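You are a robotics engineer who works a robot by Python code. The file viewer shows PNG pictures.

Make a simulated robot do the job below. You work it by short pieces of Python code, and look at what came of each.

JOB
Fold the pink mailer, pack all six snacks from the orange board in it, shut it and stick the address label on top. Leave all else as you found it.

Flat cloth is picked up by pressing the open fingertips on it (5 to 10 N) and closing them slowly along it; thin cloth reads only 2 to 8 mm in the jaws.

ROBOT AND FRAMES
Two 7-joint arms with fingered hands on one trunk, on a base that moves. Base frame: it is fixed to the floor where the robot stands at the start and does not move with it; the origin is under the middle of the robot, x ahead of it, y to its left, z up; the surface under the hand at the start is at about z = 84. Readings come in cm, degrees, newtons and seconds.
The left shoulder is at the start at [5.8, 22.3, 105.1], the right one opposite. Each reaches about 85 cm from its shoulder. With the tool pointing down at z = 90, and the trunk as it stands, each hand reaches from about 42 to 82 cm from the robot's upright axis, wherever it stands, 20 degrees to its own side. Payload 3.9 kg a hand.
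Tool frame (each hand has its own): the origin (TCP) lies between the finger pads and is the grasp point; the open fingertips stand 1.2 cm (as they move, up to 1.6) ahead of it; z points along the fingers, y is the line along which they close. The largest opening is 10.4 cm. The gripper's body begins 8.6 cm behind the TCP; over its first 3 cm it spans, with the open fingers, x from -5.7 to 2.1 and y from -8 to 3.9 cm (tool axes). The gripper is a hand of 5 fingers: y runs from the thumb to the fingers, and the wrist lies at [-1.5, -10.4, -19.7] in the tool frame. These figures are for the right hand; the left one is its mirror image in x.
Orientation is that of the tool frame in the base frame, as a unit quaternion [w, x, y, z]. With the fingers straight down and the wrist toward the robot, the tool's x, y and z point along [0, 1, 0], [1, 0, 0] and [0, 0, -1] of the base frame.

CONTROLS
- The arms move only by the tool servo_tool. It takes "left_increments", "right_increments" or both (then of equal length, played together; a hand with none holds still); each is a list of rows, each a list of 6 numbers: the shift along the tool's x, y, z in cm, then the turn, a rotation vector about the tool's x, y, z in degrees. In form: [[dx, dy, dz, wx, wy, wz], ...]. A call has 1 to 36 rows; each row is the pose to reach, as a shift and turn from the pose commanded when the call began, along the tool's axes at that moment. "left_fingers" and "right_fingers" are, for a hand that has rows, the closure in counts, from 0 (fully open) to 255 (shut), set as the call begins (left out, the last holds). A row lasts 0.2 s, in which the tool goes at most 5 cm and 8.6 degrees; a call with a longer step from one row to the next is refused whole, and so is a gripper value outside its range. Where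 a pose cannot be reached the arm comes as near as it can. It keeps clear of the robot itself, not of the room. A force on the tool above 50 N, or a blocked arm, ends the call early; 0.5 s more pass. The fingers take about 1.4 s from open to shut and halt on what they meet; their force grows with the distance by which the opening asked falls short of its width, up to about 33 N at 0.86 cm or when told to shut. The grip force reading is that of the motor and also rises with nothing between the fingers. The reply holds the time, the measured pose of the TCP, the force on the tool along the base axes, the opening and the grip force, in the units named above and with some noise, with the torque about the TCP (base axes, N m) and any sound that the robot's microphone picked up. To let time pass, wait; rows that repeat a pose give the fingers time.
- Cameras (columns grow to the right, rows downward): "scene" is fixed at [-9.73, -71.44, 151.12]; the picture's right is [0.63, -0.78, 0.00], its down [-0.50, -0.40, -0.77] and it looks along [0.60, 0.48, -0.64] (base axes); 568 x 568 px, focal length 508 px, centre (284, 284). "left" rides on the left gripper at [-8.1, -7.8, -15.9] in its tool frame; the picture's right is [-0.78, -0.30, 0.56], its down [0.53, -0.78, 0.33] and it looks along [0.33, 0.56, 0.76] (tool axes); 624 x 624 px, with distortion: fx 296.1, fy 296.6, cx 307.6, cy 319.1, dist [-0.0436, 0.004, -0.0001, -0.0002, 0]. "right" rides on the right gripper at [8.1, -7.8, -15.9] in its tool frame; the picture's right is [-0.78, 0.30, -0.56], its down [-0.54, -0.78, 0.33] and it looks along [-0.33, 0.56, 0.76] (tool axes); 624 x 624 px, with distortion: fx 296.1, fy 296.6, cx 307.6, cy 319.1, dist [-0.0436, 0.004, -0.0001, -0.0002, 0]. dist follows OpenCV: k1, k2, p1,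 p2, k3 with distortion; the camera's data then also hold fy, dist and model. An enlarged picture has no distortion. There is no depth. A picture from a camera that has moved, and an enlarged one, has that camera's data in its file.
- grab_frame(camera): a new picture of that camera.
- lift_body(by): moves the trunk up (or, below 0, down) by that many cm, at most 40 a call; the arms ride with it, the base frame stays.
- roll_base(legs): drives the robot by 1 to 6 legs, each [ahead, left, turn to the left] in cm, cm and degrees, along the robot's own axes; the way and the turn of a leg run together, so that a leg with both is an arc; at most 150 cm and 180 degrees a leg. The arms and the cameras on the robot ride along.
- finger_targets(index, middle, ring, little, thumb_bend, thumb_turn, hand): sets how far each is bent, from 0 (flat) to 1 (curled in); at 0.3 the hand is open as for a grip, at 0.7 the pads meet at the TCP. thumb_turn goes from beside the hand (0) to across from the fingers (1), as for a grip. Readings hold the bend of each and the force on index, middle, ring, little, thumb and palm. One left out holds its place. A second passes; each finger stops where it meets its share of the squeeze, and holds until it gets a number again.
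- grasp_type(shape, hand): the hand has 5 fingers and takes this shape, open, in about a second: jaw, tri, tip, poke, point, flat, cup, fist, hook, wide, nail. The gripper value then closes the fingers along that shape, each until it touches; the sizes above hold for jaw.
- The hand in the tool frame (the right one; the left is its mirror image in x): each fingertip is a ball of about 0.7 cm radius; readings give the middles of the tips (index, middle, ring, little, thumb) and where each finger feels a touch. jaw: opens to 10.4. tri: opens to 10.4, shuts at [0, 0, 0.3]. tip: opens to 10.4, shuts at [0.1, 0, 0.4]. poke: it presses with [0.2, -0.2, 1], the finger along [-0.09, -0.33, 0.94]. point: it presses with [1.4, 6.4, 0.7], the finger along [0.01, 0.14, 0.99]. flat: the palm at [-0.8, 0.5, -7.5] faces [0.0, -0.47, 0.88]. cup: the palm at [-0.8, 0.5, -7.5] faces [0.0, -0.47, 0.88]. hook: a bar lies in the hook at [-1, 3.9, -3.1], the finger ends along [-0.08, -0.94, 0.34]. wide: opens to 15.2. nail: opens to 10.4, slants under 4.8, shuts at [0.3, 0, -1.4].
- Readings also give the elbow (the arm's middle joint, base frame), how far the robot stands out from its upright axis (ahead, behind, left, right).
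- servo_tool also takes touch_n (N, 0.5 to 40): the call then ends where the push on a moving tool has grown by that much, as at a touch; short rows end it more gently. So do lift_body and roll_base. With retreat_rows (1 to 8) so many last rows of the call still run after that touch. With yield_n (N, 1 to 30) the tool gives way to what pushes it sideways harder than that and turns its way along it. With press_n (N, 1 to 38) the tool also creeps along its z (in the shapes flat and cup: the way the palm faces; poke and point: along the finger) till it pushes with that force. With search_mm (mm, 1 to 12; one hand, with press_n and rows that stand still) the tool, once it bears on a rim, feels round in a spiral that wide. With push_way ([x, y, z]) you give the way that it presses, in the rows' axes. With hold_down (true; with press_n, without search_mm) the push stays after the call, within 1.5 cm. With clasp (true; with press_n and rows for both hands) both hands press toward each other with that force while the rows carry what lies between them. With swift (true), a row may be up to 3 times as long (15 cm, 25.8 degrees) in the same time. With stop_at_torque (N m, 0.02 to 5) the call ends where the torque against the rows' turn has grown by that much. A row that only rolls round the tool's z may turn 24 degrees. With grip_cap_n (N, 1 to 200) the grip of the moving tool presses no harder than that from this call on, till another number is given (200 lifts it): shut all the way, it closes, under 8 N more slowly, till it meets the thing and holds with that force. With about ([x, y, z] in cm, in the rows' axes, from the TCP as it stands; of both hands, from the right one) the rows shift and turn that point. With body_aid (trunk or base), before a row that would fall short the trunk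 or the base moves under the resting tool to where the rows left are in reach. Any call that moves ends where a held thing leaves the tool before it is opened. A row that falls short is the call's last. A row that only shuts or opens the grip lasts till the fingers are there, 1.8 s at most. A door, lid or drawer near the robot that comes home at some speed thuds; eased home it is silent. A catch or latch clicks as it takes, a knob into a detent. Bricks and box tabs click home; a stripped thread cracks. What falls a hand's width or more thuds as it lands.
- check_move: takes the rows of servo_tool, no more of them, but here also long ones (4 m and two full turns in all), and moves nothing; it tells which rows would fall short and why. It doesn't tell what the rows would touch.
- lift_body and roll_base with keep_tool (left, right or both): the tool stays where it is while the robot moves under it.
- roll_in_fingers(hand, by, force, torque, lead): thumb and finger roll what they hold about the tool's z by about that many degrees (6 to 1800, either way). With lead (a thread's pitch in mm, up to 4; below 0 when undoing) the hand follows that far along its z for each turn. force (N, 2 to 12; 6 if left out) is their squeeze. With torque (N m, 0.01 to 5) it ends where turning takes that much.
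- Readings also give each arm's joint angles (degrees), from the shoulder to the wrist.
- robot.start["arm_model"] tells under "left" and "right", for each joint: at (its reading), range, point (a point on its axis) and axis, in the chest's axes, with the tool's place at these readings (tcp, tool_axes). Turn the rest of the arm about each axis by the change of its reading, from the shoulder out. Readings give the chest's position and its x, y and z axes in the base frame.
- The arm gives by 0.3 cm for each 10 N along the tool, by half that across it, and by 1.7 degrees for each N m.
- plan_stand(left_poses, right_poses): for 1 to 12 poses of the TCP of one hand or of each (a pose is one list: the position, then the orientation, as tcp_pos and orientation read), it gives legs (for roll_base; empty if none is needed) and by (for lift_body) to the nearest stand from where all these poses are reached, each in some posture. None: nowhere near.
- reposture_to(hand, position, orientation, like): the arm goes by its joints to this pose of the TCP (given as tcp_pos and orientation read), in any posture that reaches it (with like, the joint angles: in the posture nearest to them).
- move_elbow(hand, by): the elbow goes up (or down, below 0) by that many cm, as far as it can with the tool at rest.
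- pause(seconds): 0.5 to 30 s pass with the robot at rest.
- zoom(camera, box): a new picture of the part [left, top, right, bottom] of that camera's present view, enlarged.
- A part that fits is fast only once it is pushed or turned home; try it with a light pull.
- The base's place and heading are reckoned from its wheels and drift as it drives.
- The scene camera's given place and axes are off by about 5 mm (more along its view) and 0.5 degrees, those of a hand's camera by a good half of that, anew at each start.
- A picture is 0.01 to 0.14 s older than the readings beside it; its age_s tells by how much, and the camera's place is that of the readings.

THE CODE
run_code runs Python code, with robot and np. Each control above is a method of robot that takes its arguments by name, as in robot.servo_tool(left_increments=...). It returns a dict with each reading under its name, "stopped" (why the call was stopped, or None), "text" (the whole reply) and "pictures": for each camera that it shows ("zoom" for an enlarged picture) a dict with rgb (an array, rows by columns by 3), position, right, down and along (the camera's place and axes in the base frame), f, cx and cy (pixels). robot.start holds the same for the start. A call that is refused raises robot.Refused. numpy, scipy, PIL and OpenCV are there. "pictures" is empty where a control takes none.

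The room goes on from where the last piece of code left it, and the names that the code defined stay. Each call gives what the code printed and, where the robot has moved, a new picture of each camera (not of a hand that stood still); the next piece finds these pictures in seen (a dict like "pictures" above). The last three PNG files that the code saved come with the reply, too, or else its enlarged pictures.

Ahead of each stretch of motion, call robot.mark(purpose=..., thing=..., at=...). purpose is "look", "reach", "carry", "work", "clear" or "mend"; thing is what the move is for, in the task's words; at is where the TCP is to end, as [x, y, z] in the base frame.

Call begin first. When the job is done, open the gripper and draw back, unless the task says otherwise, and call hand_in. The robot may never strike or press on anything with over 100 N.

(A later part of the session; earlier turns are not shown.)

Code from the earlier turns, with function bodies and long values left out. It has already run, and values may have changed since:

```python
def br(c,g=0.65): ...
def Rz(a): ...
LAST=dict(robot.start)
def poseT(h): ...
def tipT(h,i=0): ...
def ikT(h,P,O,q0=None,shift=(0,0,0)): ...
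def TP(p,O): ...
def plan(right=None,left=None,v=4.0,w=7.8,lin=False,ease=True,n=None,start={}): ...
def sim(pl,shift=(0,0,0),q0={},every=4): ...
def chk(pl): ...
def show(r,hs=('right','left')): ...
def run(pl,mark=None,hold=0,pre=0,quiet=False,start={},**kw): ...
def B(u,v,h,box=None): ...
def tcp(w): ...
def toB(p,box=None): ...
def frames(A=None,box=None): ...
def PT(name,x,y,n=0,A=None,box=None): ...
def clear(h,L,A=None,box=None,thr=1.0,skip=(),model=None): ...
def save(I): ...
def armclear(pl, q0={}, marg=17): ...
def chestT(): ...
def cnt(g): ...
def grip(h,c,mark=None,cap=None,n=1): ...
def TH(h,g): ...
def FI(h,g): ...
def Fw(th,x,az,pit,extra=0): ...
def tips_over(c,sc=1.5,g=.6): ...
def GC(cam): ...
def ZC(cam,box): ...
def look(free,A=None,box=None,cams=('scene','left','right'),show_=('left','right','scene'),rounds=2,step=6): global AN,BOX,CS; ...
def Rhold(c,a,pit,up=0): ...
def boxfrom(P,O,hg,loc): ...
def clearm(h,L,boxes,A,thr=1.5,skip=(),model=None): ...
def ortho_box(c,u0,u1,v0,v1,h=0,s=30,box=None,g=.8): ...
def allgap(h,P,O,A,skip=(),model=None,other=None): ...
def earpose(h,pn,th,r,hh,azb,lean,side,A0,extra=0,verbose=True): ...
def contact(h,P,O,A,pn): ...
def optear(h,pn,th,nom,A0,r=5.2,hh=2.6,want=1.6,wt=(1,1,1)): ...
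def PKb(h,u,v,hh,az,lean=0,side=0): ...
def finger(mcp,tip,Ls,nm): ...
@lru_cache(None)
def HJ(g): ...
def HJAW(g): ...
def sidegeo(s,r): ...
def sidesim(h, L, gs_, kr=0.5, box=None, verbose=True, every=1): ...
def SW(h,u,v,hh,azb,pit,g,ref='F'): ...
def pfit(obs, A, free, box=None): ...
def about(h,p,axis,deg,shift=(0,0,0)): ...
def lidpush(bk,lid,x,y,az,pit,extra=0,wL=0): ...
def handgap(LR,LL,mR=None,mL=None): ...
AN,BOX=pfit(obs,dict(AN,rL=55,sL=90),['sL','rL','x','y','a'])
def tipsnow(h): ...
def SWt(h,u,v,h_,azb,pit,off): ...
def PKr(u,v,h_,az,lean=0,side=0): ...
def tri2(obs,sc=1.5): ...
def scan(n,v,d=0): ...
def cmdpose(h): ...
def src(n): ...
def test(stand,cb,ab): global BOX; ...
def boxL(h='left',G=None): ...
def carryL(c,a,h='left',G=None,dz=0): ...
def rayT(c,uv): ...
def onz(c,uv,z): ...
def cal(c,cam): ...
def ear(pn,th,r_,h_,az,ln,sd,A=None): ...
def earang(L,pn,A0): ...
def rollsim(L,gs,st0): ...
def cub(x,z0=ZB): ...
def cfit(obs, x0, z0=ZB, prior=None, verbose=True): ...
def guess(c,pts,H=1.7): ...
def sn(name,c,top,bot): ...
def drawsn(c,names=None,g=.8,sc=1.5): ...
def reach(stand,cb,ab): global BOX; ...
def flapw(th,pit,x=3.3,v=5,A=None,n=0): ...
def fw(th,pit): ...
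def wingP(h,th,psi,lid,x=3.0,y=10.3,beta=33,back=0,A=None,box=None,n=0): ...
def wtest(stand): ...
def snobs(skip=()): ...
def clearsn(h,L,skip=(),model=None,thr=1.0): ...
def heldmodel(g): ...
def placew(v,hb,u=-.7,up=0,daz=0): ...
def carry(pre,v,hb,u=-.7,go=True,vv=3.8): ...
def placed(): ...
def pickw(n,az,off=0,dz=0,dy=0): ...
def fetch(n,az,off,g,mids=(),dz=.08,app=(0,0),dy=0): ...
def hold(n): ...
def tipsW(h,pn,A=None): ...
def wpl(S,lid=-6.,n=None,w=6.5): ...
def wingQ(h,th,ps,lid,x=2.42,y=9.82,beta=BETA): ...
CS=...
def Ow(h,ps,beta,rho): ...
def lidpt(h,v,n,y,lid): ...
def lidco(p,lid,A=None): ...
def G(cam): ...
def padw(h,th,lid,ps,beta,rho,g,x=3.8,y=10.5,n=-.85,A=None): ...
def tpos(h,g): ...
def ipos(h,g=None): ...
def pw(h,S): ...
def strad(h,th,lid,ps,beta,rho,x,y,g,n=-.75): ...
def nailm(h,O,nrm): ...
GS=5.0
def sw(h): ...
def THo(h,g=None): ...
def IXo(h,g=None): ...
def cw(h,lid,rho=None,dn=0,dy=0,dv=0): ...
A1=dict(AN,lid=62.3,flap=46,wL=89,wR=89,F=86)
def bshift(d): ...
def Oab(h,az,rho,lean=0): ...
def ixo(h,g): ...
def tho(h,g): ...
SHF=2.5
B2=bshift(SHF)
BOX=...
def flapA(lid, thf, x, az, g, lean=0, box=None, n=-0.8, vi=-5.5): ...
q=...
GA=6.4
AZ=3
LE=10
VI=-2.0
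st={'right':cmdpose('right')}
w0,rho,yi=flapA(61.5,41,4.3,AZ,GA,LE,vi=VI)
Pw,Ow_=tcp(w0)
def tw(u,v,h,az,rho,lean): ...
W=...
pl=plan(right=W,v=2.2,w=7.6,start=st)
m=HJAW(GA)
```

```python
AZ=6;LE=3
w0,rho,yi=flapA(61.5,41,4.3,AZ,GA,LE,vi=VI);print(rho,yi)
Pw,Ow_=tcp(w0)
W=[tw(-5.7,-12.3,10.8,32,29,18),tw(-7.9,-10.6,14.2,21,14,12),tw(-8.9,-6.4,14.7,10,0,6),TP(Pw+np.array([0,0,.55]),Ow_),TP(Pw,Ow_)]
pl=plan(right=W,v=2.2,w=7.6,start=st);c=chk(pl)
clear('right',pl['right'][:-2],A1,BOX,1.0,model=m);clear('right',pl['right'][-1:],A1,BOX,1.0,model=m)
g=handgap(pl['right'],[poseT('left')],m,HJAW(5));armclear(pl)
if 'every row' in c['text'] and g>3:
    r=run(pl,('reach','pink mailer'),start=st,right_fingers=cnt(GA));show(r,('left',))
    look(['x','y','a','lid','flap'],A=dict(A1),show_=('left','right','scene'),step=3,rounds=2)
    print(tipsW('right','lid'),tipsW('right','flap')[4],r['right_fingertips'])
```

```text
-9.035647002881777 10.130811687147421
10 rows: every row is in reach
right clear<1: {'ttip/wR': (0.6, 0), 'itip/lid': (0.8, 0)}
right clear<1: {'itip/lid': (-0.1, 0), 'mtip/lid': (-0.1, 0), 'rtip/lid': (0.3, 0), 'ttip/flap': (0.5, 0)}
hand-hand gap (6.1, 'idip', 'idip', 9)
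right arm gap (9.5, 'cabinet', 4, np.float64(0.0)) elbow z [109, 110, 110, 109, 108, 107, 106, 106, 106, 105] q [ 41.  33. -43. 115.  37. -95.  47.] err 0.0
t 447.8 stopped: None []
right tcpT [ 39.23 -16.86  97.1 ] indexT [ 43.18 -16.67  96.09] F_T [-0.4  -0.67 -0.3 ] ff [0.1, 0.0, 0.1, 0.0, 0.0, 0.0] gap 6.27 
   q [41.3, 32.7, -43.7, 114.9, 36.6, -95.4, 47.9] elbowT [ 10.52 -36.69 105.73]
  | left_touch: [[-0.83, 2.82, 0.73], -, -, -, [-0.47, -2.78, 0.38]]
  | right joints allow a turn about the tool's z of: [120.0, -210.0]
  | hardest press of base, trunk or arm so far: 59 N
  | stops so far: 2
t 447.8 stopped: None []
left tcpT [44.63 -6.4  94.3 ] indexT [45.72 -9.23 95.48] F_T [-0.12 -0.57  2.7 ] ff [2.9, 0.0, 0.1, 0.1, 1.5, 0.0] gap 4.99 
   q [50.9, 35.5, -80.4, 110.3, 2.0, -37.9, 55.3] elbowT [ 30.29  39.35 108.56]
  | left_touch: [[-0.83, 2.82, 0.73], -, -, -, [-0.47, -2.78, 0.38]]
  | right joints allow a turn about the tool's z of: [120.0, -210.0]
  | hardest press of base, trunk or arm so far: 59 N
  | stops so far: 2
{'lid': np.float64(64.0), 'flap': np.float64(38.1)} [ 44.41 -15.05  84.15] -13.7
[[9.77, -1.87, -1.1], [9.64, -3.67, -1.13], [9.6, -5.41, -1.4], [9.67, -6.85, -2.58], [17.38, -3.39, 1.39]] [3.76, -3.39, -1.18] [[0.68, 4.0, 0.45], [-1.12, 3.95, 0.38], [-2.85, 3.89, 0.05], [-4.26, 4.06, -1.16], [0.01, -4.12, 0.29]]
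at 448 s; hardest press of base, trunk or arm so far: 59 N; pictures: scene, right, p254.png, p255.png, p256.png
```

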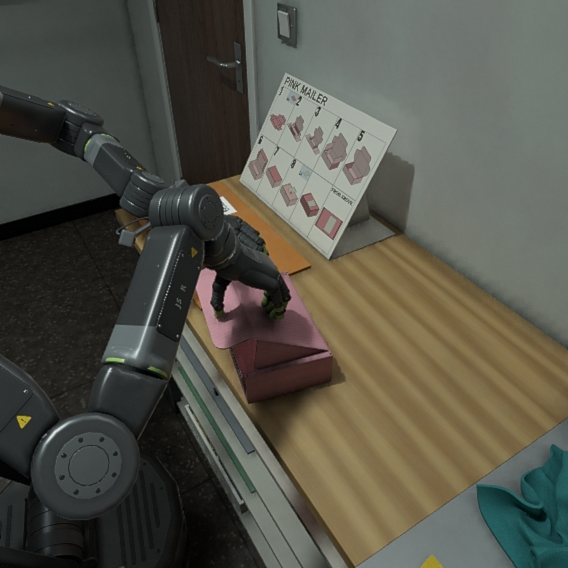

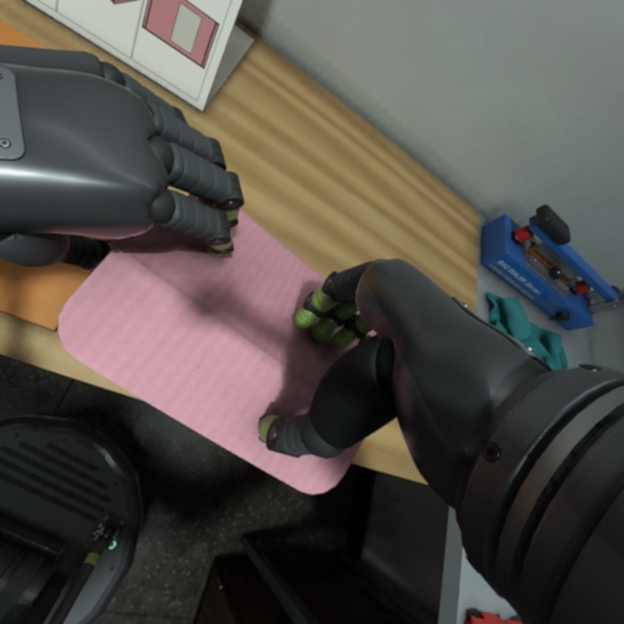

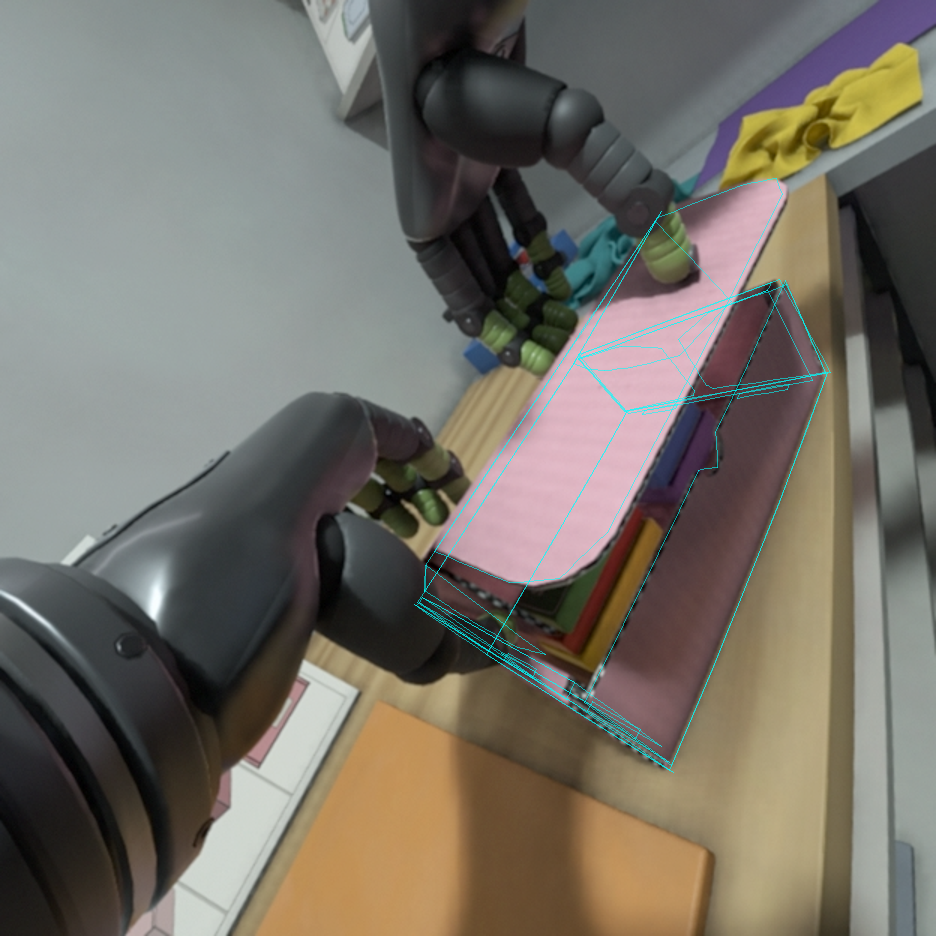

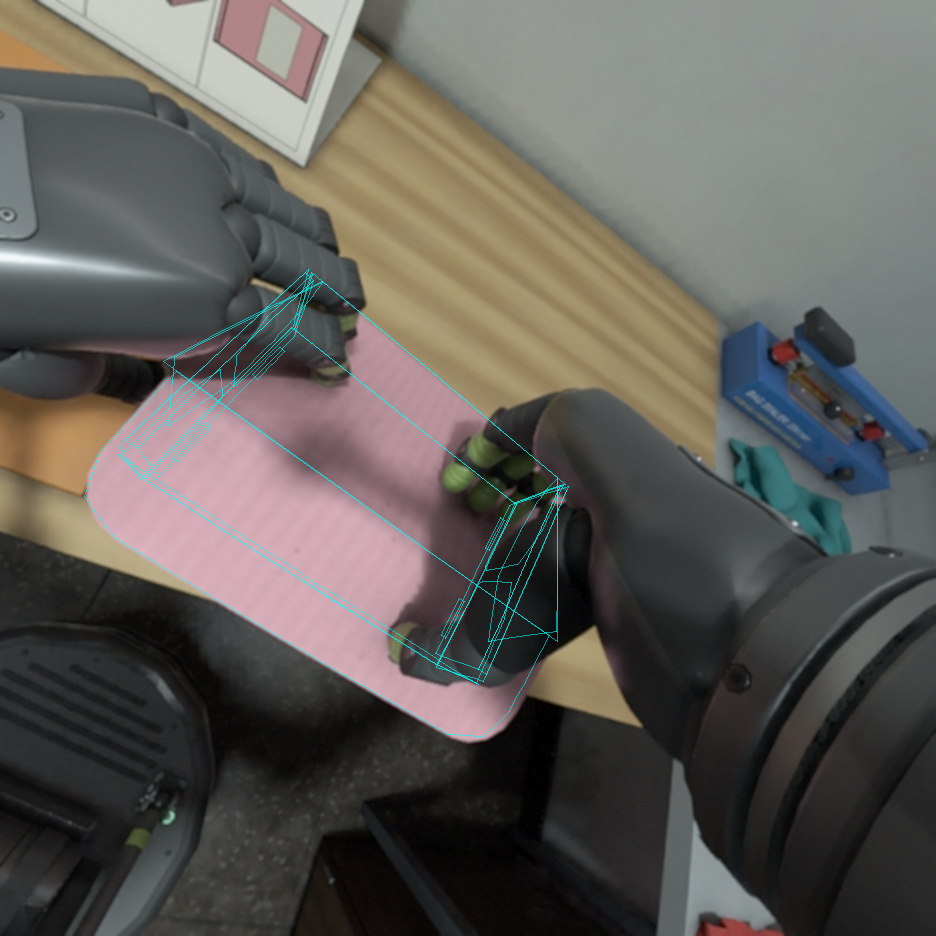

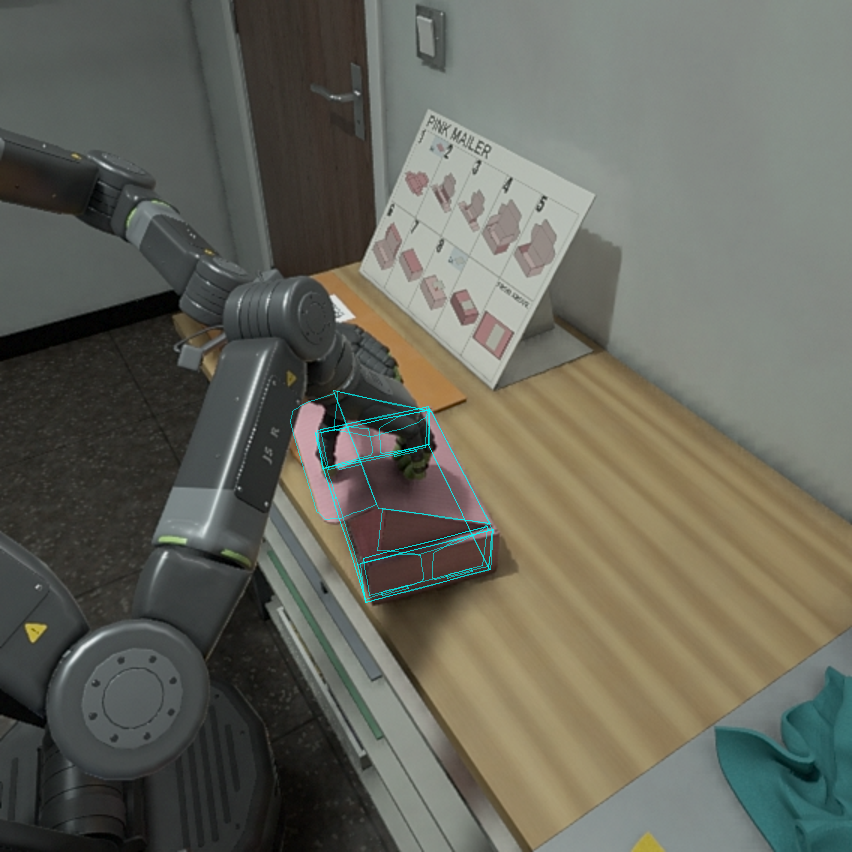

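```python
BOX={'c':np.array([44.55,-15.12,84.15]),'a':-13.55}
A1=dict(A1,lid=63,flap=42,wL=88,wR=88);A0=dict(A1)
GB=9.0;mB=HJAW(GB)
st={'left':cmdpose('left')}
def iw(u,v,h,az,rho,lean): return TP(*tcp((B(u,v,h),Oab('left',az,rho,lean),ixo('left',GB))))
print(toB(st['left'][0]+st['left'][1]@ixo('left',GB)).round(1))
W=[iw(3.6,5.3,13.2,44,28,17),iw(7.6,4.4,10.2,53,13,12),iw(9.0,3.9,7.0,58,4,9),iw(8.75,3.8,5.0,58,2,9),iw(8.3,3.8,4.9,58,2,9)]
pl=plan(left=W,v=2.0,w=7.2,start=st);c=chk(pl)
clear('left',pl['left'][1:-1],A1,BOX,1.0,model=mB);clear('left',pl['left'][-1:],A1,BOX,1.0,model=mB)
g=handgap([poseT('right')],pl['left'],HJAW(GA),mB);armclear(pl);sim(pl,every=3)
print([toB(P+O@tho('left',GB)).round(1).tolist() for P,O in pl['left']])
save(br(ZC('scene',[230,280,350,410])))
```

```text
[ 1.   4.7 12.1]
9 rows: every row is in reach
left clear<1: {'itip/Bk': (0.7, 6), 'itip/lid': (0.9, 5)}
left clear<1: {'itip/Bk': (0.2, 0), 'idip/Bk': (0.5, 0), 'idip/lid': (0.5, 0), 'itip/lid': (0.9, 0)}
hand-hand gap (5.5, 'cam', 'cam', 3)
left arm gap (11.5, 'disp', 0, np.float64(0.8)) elbow z [110, 114, 118, 121, 122, 120, 119, 118, 118] q [  77.   16. -101.   61.  107.  -36.  -22.] err 0.0
left 0 [ 56.  36. -83. 109.  10. -38.  53.] err 0.0 elbow [ 32.  39. 111.] wrist [ 36.   9. 108.]
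left 3 [  82.   28. -103.   90.   62.  -27.   26.] err 0.0 elbow [ 37.  34. 121.] wrist [ 45.   6. 112.]
left 6 [  78.   16. -101.   62.  106.  -36.  -21.] err 0.0 elbow [ 37.  27. 119.] wrist [ 53.   3. 110.]
left 8 [  77.   16. -101.   61.  107.  -36.  -22.] err 0.0 elbow [ 37.  27. 118.] wrist [ 53.   3. 108.]
[[-4.5, 12.1, 8.1], [-3.2, 12.9, 9.6], [-1.4, 13.3, 9.9], [0.4, 13.3, 9.5], [2.0, 13.2, 8.8], [3.4, 13.2, 7.8], [3.9, 13.2, 6.2], [3.8, 13.1, 5.0], [3.2, 13.1, 4.7]]
at 448 s; hardest press of base, trunk or arm so far: 59 N; pictures: scene, p257.png
```

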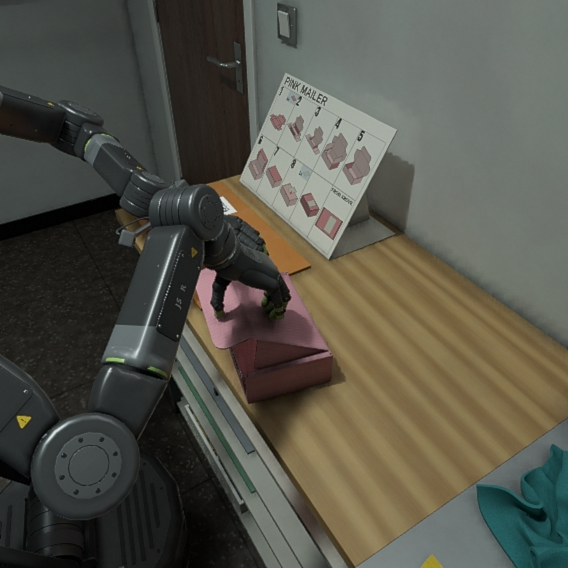

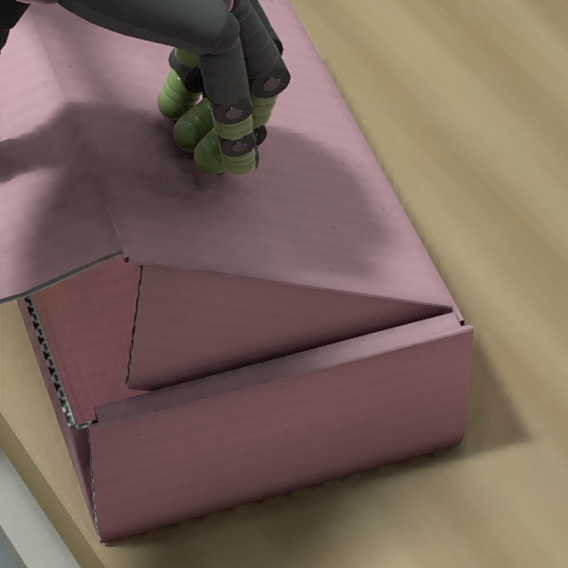

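```python
r=run(pl,('reach','pink mailer'),start=st,left_fingers=cnt(GB));show(r,('right',))
look(['x','y','a','lid','flap'],A=dict(A1),show_=('left','right','scene'),step=3,rounds=2)
print(tipsW('right','lid'),tipsW('right','flap')[4]);print(toB(tipT('left')))
```

```text
t 450.0 stopped: None []
left tcpT [52.44 -8.19 89.3 ] indexT [ 53.47 -13.35  89.02] F_T [-0.41 -0.04 -0.2 ] ff [0.1, 0.0, 0.0, 0.1, 0.0, 0.1] gap 8.93 
   q [76.4, 16.4, -99.7, 62.1, 105.4, -37.1, -21.3] elbowT [ 36.88  27.45 117.9 ]
  | right_touch: [-, [-1.19, 3.88, 1.23], -, -, -]
  | left joints allow a turn about the tool's z of: [40.0, -10.0]
  | hardest press of base, trunk or arm so far: 59 N
  | stops so far: 2
t 450.0 stopped: None []
right tcpT [ 39.24 -16.91  97.15] indexT [ 43.19 -16.72  96.14] F_T [0.41 0.04 1.5 ] ff [0.1, 1.3, 0.1, 0.1, 0.0, 0.0] gap 6.3 
   q [41.2, 32.8, -43.7, 115.3, 36.5, -95.3, 48.0] elbowT [ 10.63 -36.59 105.56]
  | right_touch: [-, [-1.19, 3.88, 1.23], -, -, -]
  | left joints allow a turn about the tool's z of: [40.0, -10.0]
  | hardest press of base, trunk or arm so far: 59 N
  | stops so far: 2
{'lid': np.float64(62.9), 'flap': np.float64(35.5)} [ 44.3  -15.17  84.15] -13.8
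[[9.72, -1.77, -1.03], [9.44, -3.56, -1.08], [9.55, -5.31, -1.34], [9.64, -6.74, -2.52], [17.28, -3.31, 1.61]] [3.85, -3.31, -0.77]
[8.46 3.97 4.87]
at 450 s; hardest press of base, trunk or arm so far: 59 N; pictures: scene, left, p258.png, p259.png, p260.png
```

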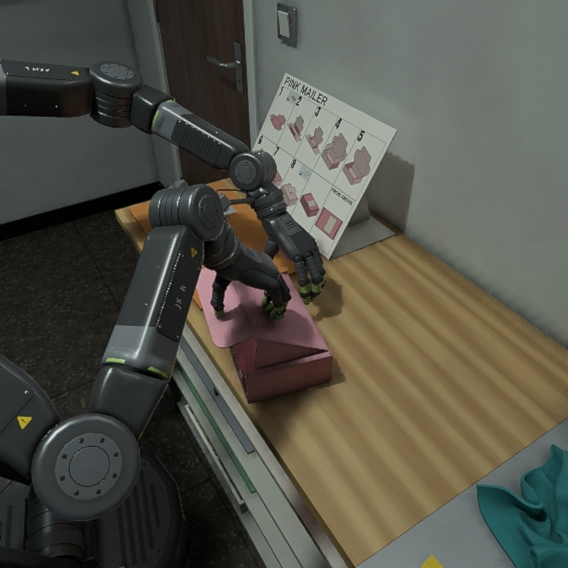

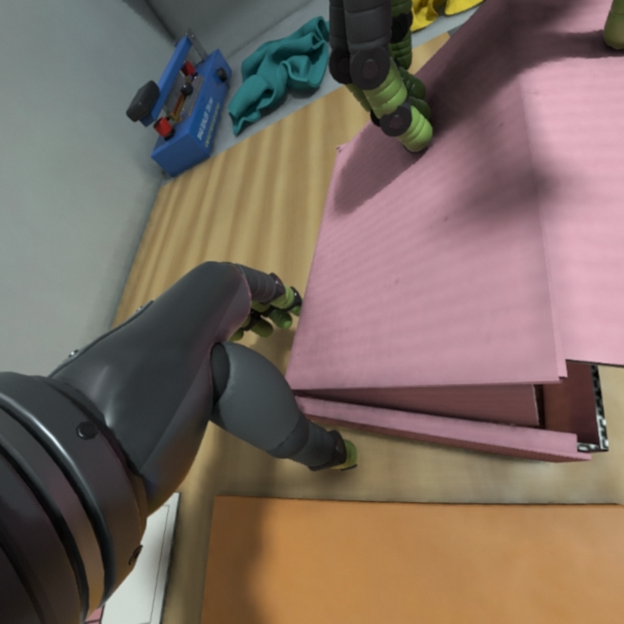

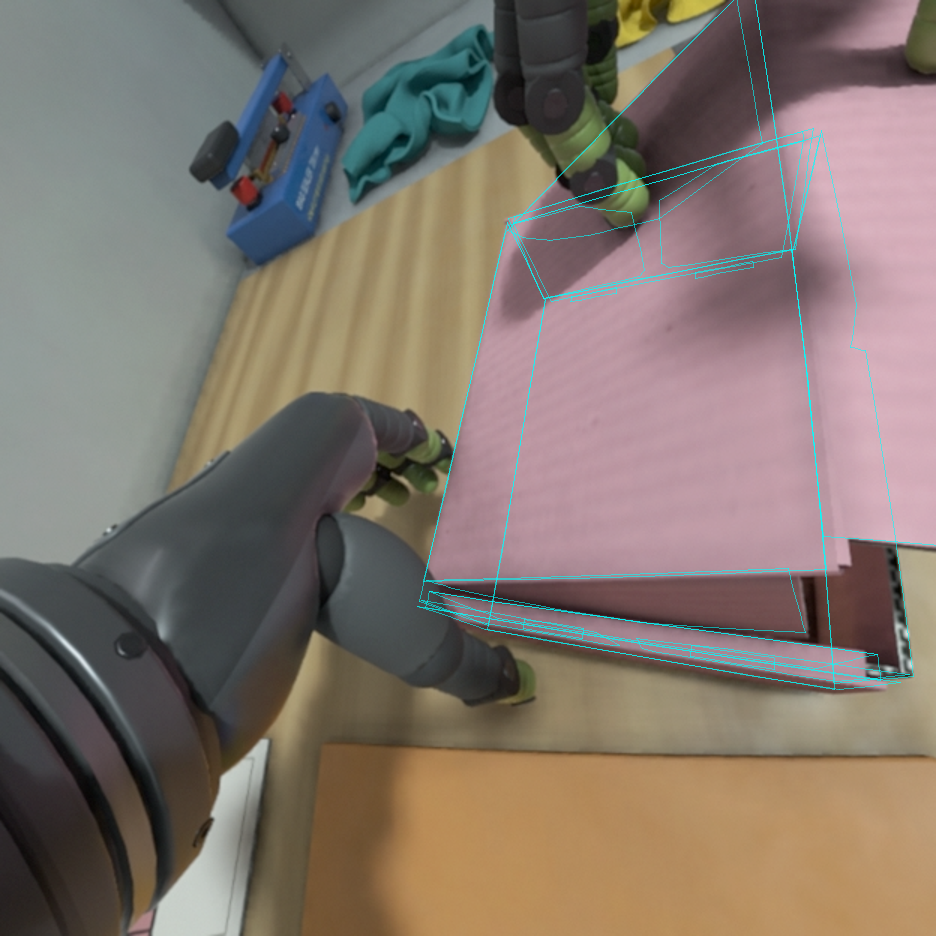

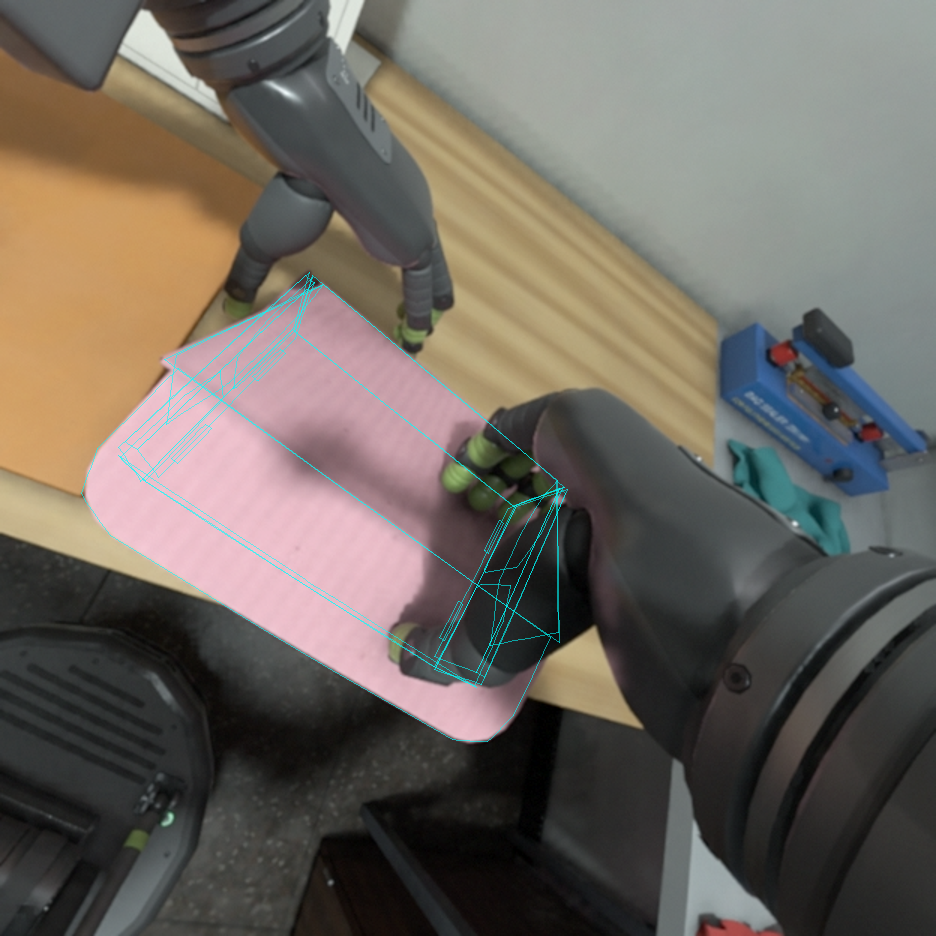

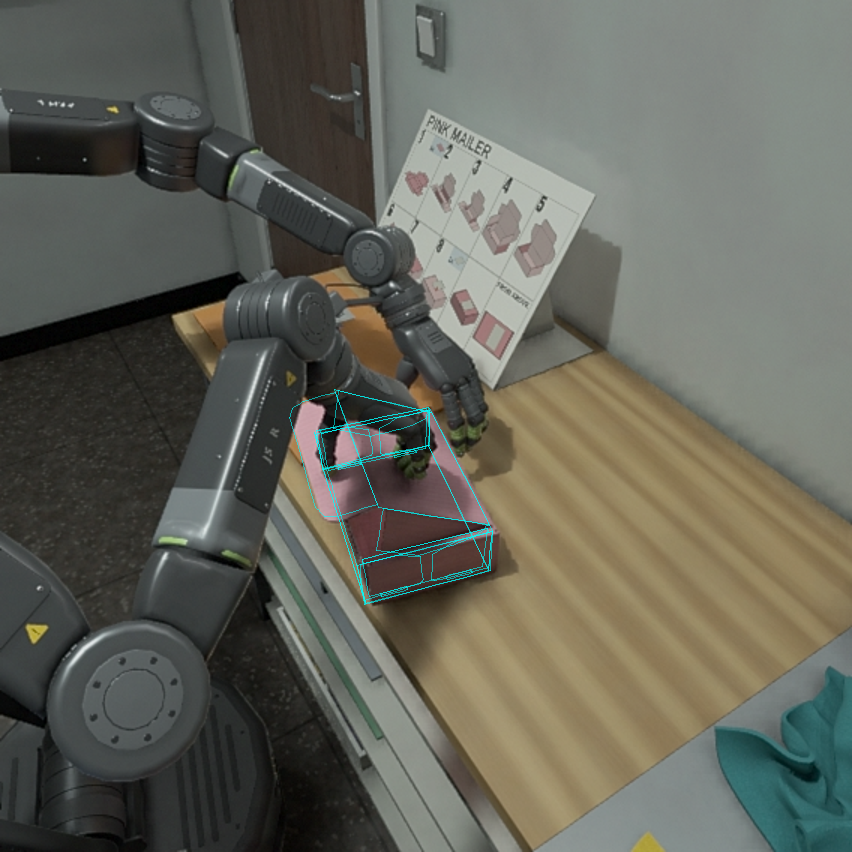

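```python
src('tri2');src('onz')
Z1=ZC('left',[490,330,624,464]);Z2=ZC('right',[40,170,230,360]);Z3=ZC('scene',[185,250,345,410])
save(br(Z1));save(br(Z2));save(br(Z3))
```

```text
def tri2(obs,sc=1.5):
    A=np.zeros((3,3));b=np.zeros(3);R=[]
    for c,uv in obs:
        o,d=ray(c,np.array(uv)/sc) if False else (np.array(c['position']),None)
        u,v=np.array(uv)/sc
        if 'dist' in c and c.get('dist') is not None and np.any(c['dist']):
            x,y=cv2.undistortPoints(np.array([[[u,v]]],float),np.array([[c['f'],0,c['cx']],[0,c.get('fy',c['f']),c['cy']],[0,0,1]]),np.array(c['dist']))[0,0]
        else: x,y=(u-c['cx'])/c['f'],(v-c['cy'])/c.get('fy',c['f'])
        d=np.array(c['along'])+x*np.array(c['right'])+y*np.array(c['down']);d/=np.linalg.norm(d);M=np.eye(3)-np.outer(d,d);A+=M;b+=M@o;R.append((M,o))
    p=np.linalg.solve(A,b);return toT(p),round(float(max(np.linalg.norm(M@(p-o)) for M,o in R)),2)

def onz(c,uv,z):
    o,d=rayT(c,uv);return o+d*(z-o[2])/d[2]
at 450 s; hardest press of base, trunk or arm so far: 59 N; pictures: p261.png, p262.png, p263.png
```

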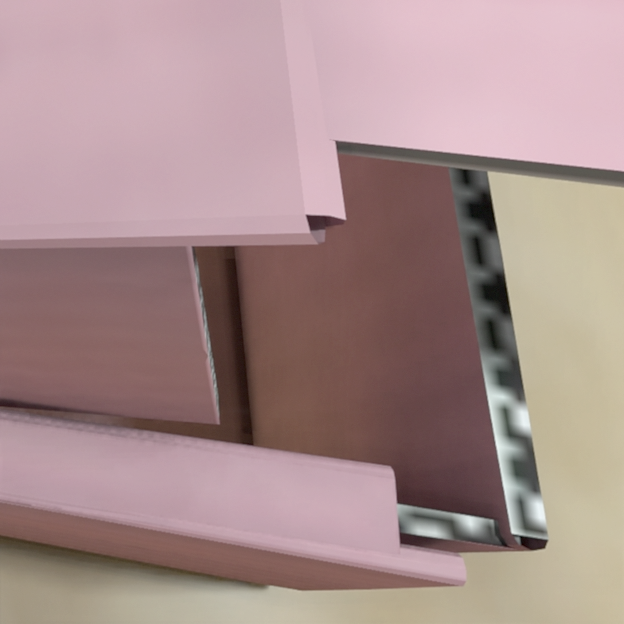

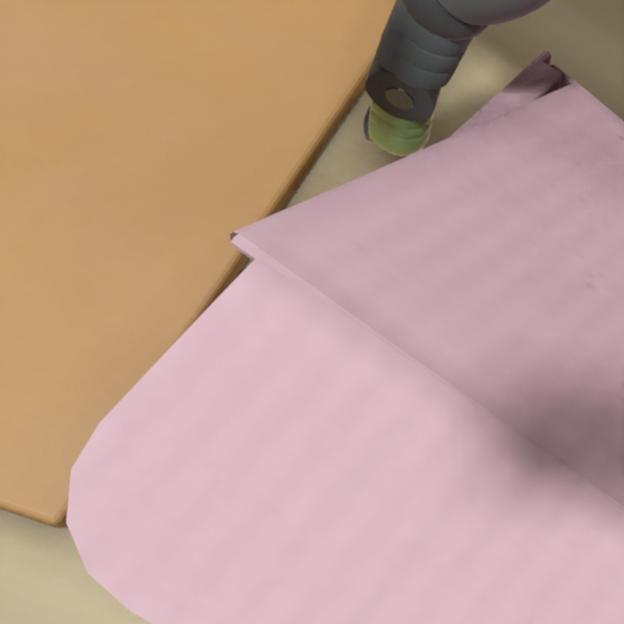

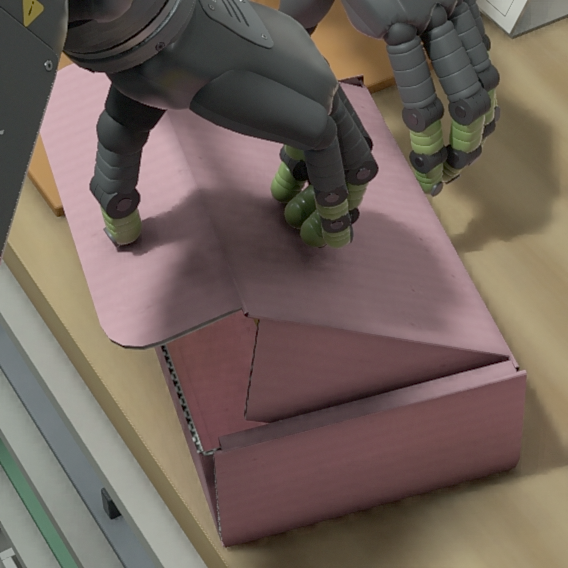

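```python
for n,a,b in[('flat end',(305,215),(238,230)),('crease end',(346,218),(231,240)),('flap root',(336,141),(254,260))]:
    p,e=tri2([(Z1,a),(Z2,b)],1);print(n,toB(p).round(2),e)
for uv in[(512,535),(547,540),(451,170),(487,172),(395,465),(398,550),(465,555)]: print(uv,toB(onz(Z1,uv,84.15+6.5)).round(2))
print('model lid end',toB(PT('lid',13.7,10.1,0,AN)).round(2),toB(PT('lid',13.7,10.1,-.15,AN)).round(2),'hinge',toB(PT('lid',0,0,0,AN)).round(2))
print('hinge corner',toB(onz(Z2,(572,80),84.15+6.55)).round(2), toB(onz(Z3,(508,357),84.15+6.55)).round(2))
for uv in[(98,422),(72,467),(66,522),(88,572)]:
    o,d=rayT(Z2,uv);o=toB(o);d=toB(o*0+BOX['c']+d*10)/10
    vv={(98,422):9.55,(72,467):9.35,(66,522):8.6,(88,572):7.4}[uv];t=(vv-o[1])/d[1];print(uv,(o+t*d).round(2))
p,e=tri2([(Z3,(242,311)),(CS['right'],np.array([553,643])/1.5)],1);print(toB(p).round(2),e)
```

```text
flat end [-4.76 10.08 13.35] 0.02
crease end [-4.94 10.06 13.28] 0.02
flap root [-4.96  9.61 13.21] 0.01
(512, 535) [-7.3  10.86  6.5 ]
(547, 540) [-7.51 10.86  6.5 ]
(451, 170) [-7.28  7.65  6.5 ]
(487, 172) [-7.53  7.65  6.5 ]
(395, 465) [-6.6  10.43  6.5 ]
(398, 550) [-6.55 11.14  6.5 ]
(465, 555) [-6.98 11.09  6.5 ]
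model lid end [-4.69 10.1  13.02] [-4.62 10.1  13.15] hinge [7.31 0.   6.4 ]
hinge corner [ 7.15 10.19  6.55] [  7.46 -10.39   6.55]
(98, 422) [-8.41  9.55 12.53]
(72, 467) [-9.16  9.35 12.42]
(66, 522) [-9.9   8.6  13.16]
(88, 572) [-10.34   7.4   15.01]
[-4.65 -9.88 12.9 ] 0.17
at 450 s; hardest press of base, trunk or arm so far: 59 N; pictures: none, as the robot has not moved
```

```python
from scipy.optimize import brentq
HG=np.array([7.22,6.4]);LL=13.85;FL=5.85
def f2(phi,th,x,n=0,H=None):
    H=HG if H is None else H;a=np.radians(phi);b=np.radians(phi+th)
    return H+LL*np.array([-np.sin(a),np.cos(a)])+x*np.array([-np.sin(b),np.cos(b)])+n*np.array([np.cos(b),np.sin(b)])
TO=np.array([0,-4.1,.29]);NO=np.array([-1.15,3.88,1.23])
def fA(phi,th,x,n=.77,du=0,nl=.12,v=-3.3):
    H=HG+np.array([du,0]);t=f2(phi,th,x,n,H);T=B(t[0],v,t[1]);a=np.radians(phi)
    def f(rho):
        p=toB(T+Oab('right',AZ,rho,LE)@(NO-TO));return (p[0]-H[0])*np.cos(a)+(p[2]-H[1])*np.sin(a)-nl
    rho=brentq(f,-40,70);O=Oab('right',AZ,rho,LE);p=toB(T+O@(NO-TO));fA.info=(round(rho,1),round(float(-(p[0]-H[0])*np.sin(a)+(p[2]-H[1])*np.cos(a)),1),t.round(2))
    return (T,O,TO)
st={'right':cmdpose('right')};P,O=st['right'];print(toB(P+O@TO).round(2));p=toB(P+O@NO);print('nail n',(p[0]-HG[0])*np.cos(np.radians(60.6))+(p[2]-HG[1])*np.sin(np.radians(60.6)))
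W=[]
for th,x,n,du in[(43,4.35,.9,0),(55,4.25,.8,0),(70,4.1,.68,.05),(88,3.9,.58,.3)]:
    W.append(fA(60.5,th,x,n,du));print(fA.info)
pl=plan(right=W,v=.85,start=st);c=chk(pl);g=handgap(pl['right'],[poseT('left')],HJAW(GA),mB);armclear(pl)
if 'every row' in c['text'] and g>3:
    r=run(pl,('work','pink mailer'),start=st);show(r,('left',))
    Z1=ZC('left',[440,280,624,464]);Z3=ZC('scene',[185,250,345,410]);save(br(Z1));save(br(Z3))
```

```text
[-8.62 -3.39 13.29]
nail n 0.13675674506610314
(-5.0, 9.9, array([-9.27, 13.08]))
(0.4, 9.5, array([-9.01, 12.11]))
(5.0, 8.7, array([-8.34, 11.07]))
(7.1, 7.5, array([-7.07, 10.2 ]))
7 rows: every row is in reach
hand-hand gap (8.6, 'idip', 'iprox', 6)
right arm gap (12.0, 'cabinet', 5, np.float64(0.0)) elbow z [105, 105, 104, 104, 104, 104, 104] q [ 33.  36. -47. 120.  18. -81.  51.] err 0.0
t 451.9 stopped: None []
right tcpT [ 40.6  -17.29  95.19] indexT [ 44.63 -17.17  95.2 ] F_T [-3.92  0.34  1.6 ] ff [0.1, 0.2, 0.1, 0.0, 3.7, 0.0] gap 6.47 
   q [33.8, 36.5, -47.5, 120.2, 19.2, -81.3, 51.3] elbowT [  6.79 -37.66 104.43]
  | left_touch: [[-1.18, 4.92, -1.11], -, -, -, -]
  | right_touch: [-, -, -, -, [-0.03, -3.85, 0.67]]
  | right joints allow a turn about the tool's z of: [50.0, -230.0]
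  | hardest press of base, trunk or arm so far: 59 N
  | stops so far: 2
t 451.9 stopped: None []
left tcpT [52.59 -8.3  89.33] indexT [ 53.78 -13.43  89.12] F_T [ 2.05  0.49 -0.1 ] ff [2.4, 0.0, 0.0, 0.0, 0.1, 0.0] gap 8.89 
   q [76.2, 16.2, -99.7, 61.8, 105.4, -37.0, -21.3] elbowT [ 36.88  27.45 117.9 ]
  | left_touch: [[-1.18, 4.92, -1.11], -, -, -, -]
  | right_touch: [-, -, -, -, [-0.03, -3.85, 0.67]]
  | right joints allow a turn about the tool's z of: [50.0, -230.0]
  | hardest press of base, trunk or arm so far: 59 N
  | stops so far: 2
at 452 s; hardest press of base, trunk or arm so far: 59 N; pictures: scene, right, p264.png, p265.png
```

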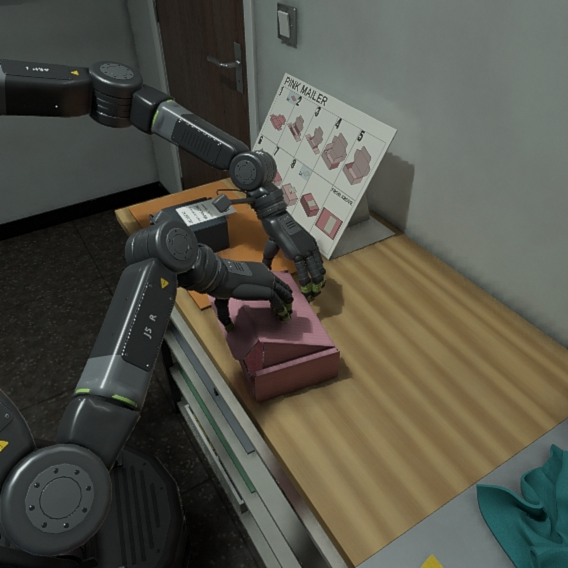

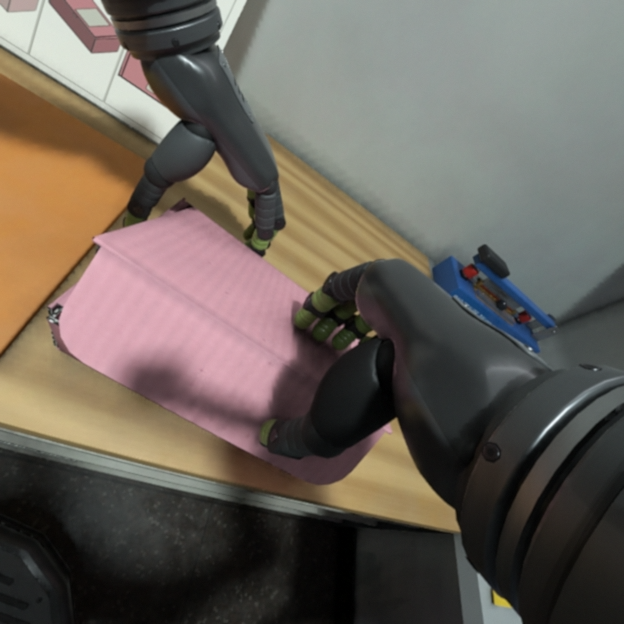

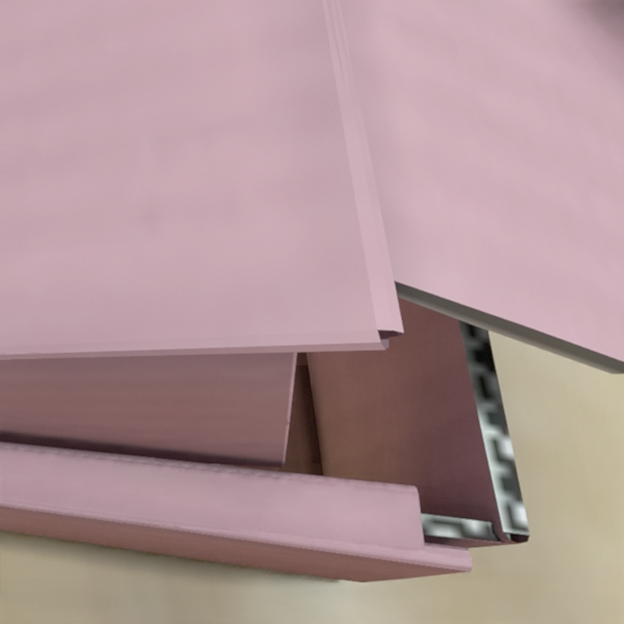

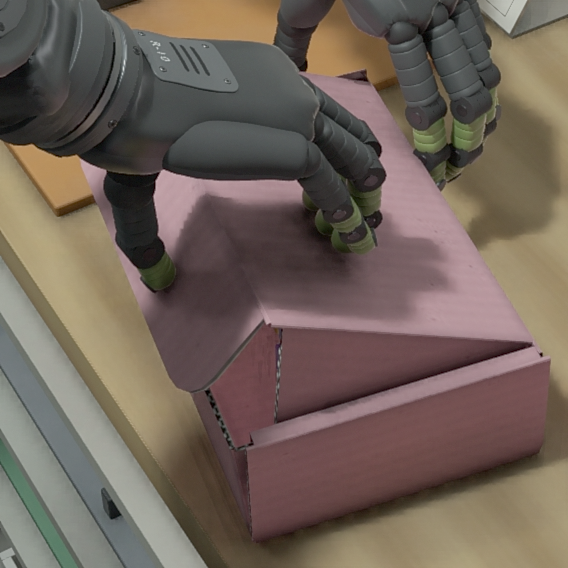

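```python
Z2=ZC('right',[20,190,220,390]);save(br(Z2))
CS={k:GC(k) for k in('scene','left','right')}
def meas(pts,x0,free):
    # pts: (cam, uv, fn(params)->box coords)
    from scipy.optimize import least_squares
    def un(x): d=dict(x0);d.update(zip(free,x));return d
    def res(x):
        d=un(x);R=Rz(d['a']);c=np.array([d['x'],d['y'],84.15]);o=[]
        for cam,uv,fn in pts:
            p=c+R@np.array(fn(d));oo,dd=rayT(cam,uv);dd=dd/np.linalg.norm(dd);e=(p-oo)-dd*((p-oo)@dd);o+=list(e*(.4 if np.linalg.norm(p-oo)>60 else 1))
        return o
    s=least_squares(res,[x0[k] for k in free]);print({k:round(float(v),2) for k,v in un(s.x).items()},np.linalg.norm(s.fun.reshape(-1,3),axis=1).round(2));return un(s.x)
def L3(d,y,v,n=.15):
    a=np.radians(d['phi']);return [d['hu']-y*np.sin(a)+n*np.cos(a),v,6.4+y*np.cos(a)+n*np.sin(a)]
def F3(d,x,v,n=.15):
    t=f2(d['phi'],d['th'],x,n,np.array([d['hu'],6.4]));return [t[0],v,t[1]]
```

```text
at 452 s; hardest press of base, trunk or arm so far: 59 N; pictures: p266.png
```

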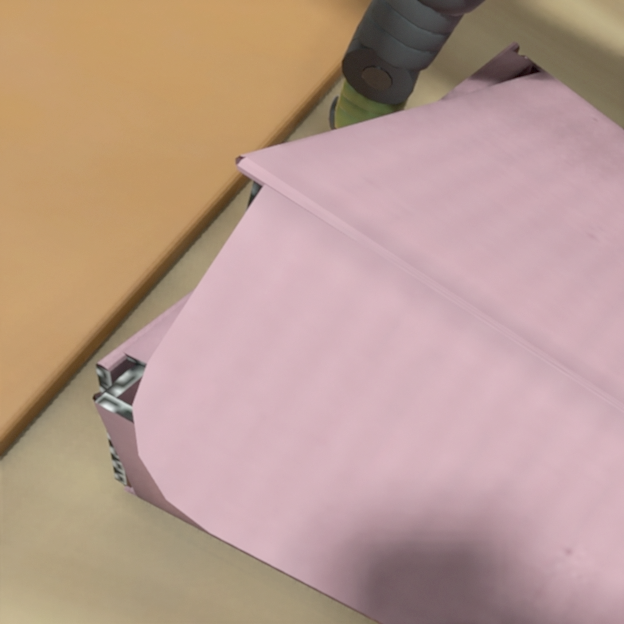

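```python
pts=[(Z1,(378,331),lambda d:L3(d,13.8,10.08)),(Z2,(245,156),lambda d:L3(d,13.8,10.08)),(Z1,(395,282),lambda d:F3(d,.1,9.58)),(Z2,(264,186),lambda d:F3(d,.1,9.58)),
(Z2,(170,501),lambda d:F3(d,5.85,7.4)),(Z1,(624,358),lambda d:F3(d,d['xe'],9.58)),(Z1,(528,535),lambda d:[d['uF']-.24,10.86,6.5]),(Z2,(95,399),lambda d:[d['uF']-.24,10.86,6.5]),
(Z2,(541,70),lambda d:L3(d,0,10.1)),(Z1,(470,548),lambda d:[-6.98,11.09,6.5]),(Z3,(266,321),lambda d:L3(d,13.8,-10.08)),(Z3,(532,343),lambda d:L3(d,0,-10.1)),(Z3,(177,385),lambda d:F3(d,5.85,-7.4)),(Z3,(254,541),lambda d:[-7.05,-11.2,0]),(Z3,(541,452),lambda d:[7.1,-11.2,0])]
M=meas(pts,dict(x=45,y=-15.2,a=-12,phi=60,th=75,hu=7.22,uF=-7.29,xe=3),['x','y','a','phi','th','hu','uF','xe'])
BOX={'c':np.array([M['x'],M['y'],84.15]),'a':M['a']}
P,O=poseT('right');t=toB(P+O@np.array(LAST['right_fingertips'][4]));print('thumb',t.round(2),'cmd',toB(cmdpose('right')[0]+cmdpose('right')[1]@TO).round(2))
H=np.array([M['hu'],6.4]);Fh=f2(M['phi'],M['th'],0,0,H);b=np.radians(M['phi']+M['th']);d=t[[0,2]]-Fh;print('x,n',d@[-np.sin(b),np.cos(b)],d@[np.cos(b),np.sin(b)],'tip',f2(M['phi'],M['th'],5.85,.13,H))
```

```text
{'x': 45.37, 'y': -15.13, 'a': -10.62, 'phi': 63.39, 'th': 76.94, 'hu': 7.07, 'uF': -7.37, 'xe': 3.25} [0.1  0.1  0.03 0.06 0.78 0.03 0.08 0.06 0.06 0.15 0.13 0.18 0.38 0.18 0.27]
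thumb [-8.37 -3.32 10.25] cmd [-8.35 -3.14 10.24]
x,n 3.758436555066308 0.8445814091617863 tip [-9.15  8.18]
at 452 s; hardest press of base, trunk or arm so far: 59 N; pictures: scene
```

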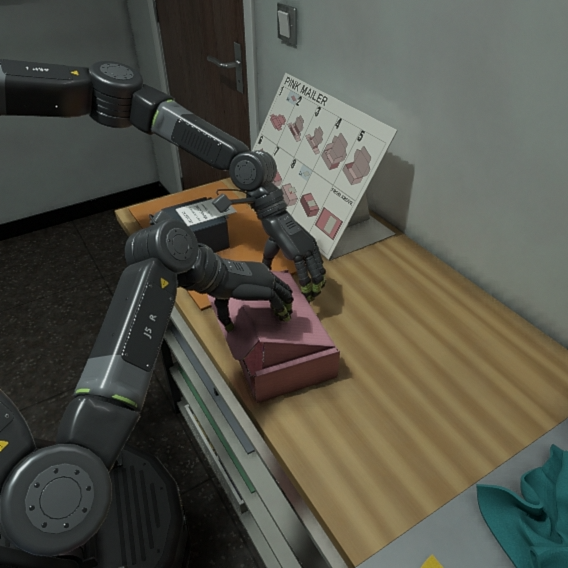

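```python
HG=np.array([7.1,6.4]);AZ=3
st={'right':cmdpose('right')}
W=[]
for th,x,n,du in[(87,3.65,.8,.05),(97,3.52,.78,.12)]:
    W.append(fA(62.8,th,x,n,du,nl=.3,v=-3.1));print(fA.info)
pl=plan(right=W,v=.6,start=st);c=chk(pl)
r=run(pl,('work','pink mailer'),start=st);show(r,('left',))
Z1=ZC('left',[440,280,624,464]);Z2=ZC('right',[20,190,220,390]);Z3=ZC('scene',[185,250,345,410]);save(br(Z1));save(br(Z2));save(br(Z3))
```

```text
(8.7, 7.8, array([-7.7 ,  9.98]))
(8.6, 7.1, array([-7.05,  9.7 ]))
4 rows: every row is in reach
t 453.3 stopped: None []
right tcpT [ 41.8  -17.49  94.68] indexT [ 45.68 -17.36  94.83] F_T [-6.35 -0.28  1.5 ] ff [0.0, 0.1, 0.0, 0.0, 5.5, 0.1] gap 6.38 
   q [33.4, 36.2, -47.7, 118.3, 17.3, -78.2, 51.2] elbowT [  6.36 -37.43 104.26]
  | left_touch: [[-1.19, 4.76, -1.16], -, -, -, -]
  | right_touch: [-, -, -, -, [-0.13, -3.55, 0.51]]
  | right joints allow a turn about the tool's z of: [70.0, -230.0]
  | hardest press of base, trunk or arm so far: 59 N
  | stops so far: 2
t 453.3 stopped: None []
left tcpT [52.77 -8.25 89.5 ] indexT [ 53.86 -13.49  89.27] F_T [ 4.84 -0.24  0.3 ] ff [4.9, 0.1, 0.0, 0.0, 0.1, 0.1] gap 9.02 
   q [76.3, 16.3, -99.7, 61.7, 105.3, -36.9, -21.0] elbowT [ 37.    27.27 118.42]
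  | left_touch: [[-1.19, 4.76, -1.16], -, -, -, -]
  | right_touch: [-, -, -, -, [-0.13, -3.55, 0.51]]
  | right joints allow a turn about the tool's z of: [70.0, -230.0]
  | hardest press of base, trunk or arm so far: 59 N
  | stops so far: 2
at 454 s; hardest press of base, trunk or arm so far: 59 N; pictures: scene, right, p267.png, p268.png, p269.png
```

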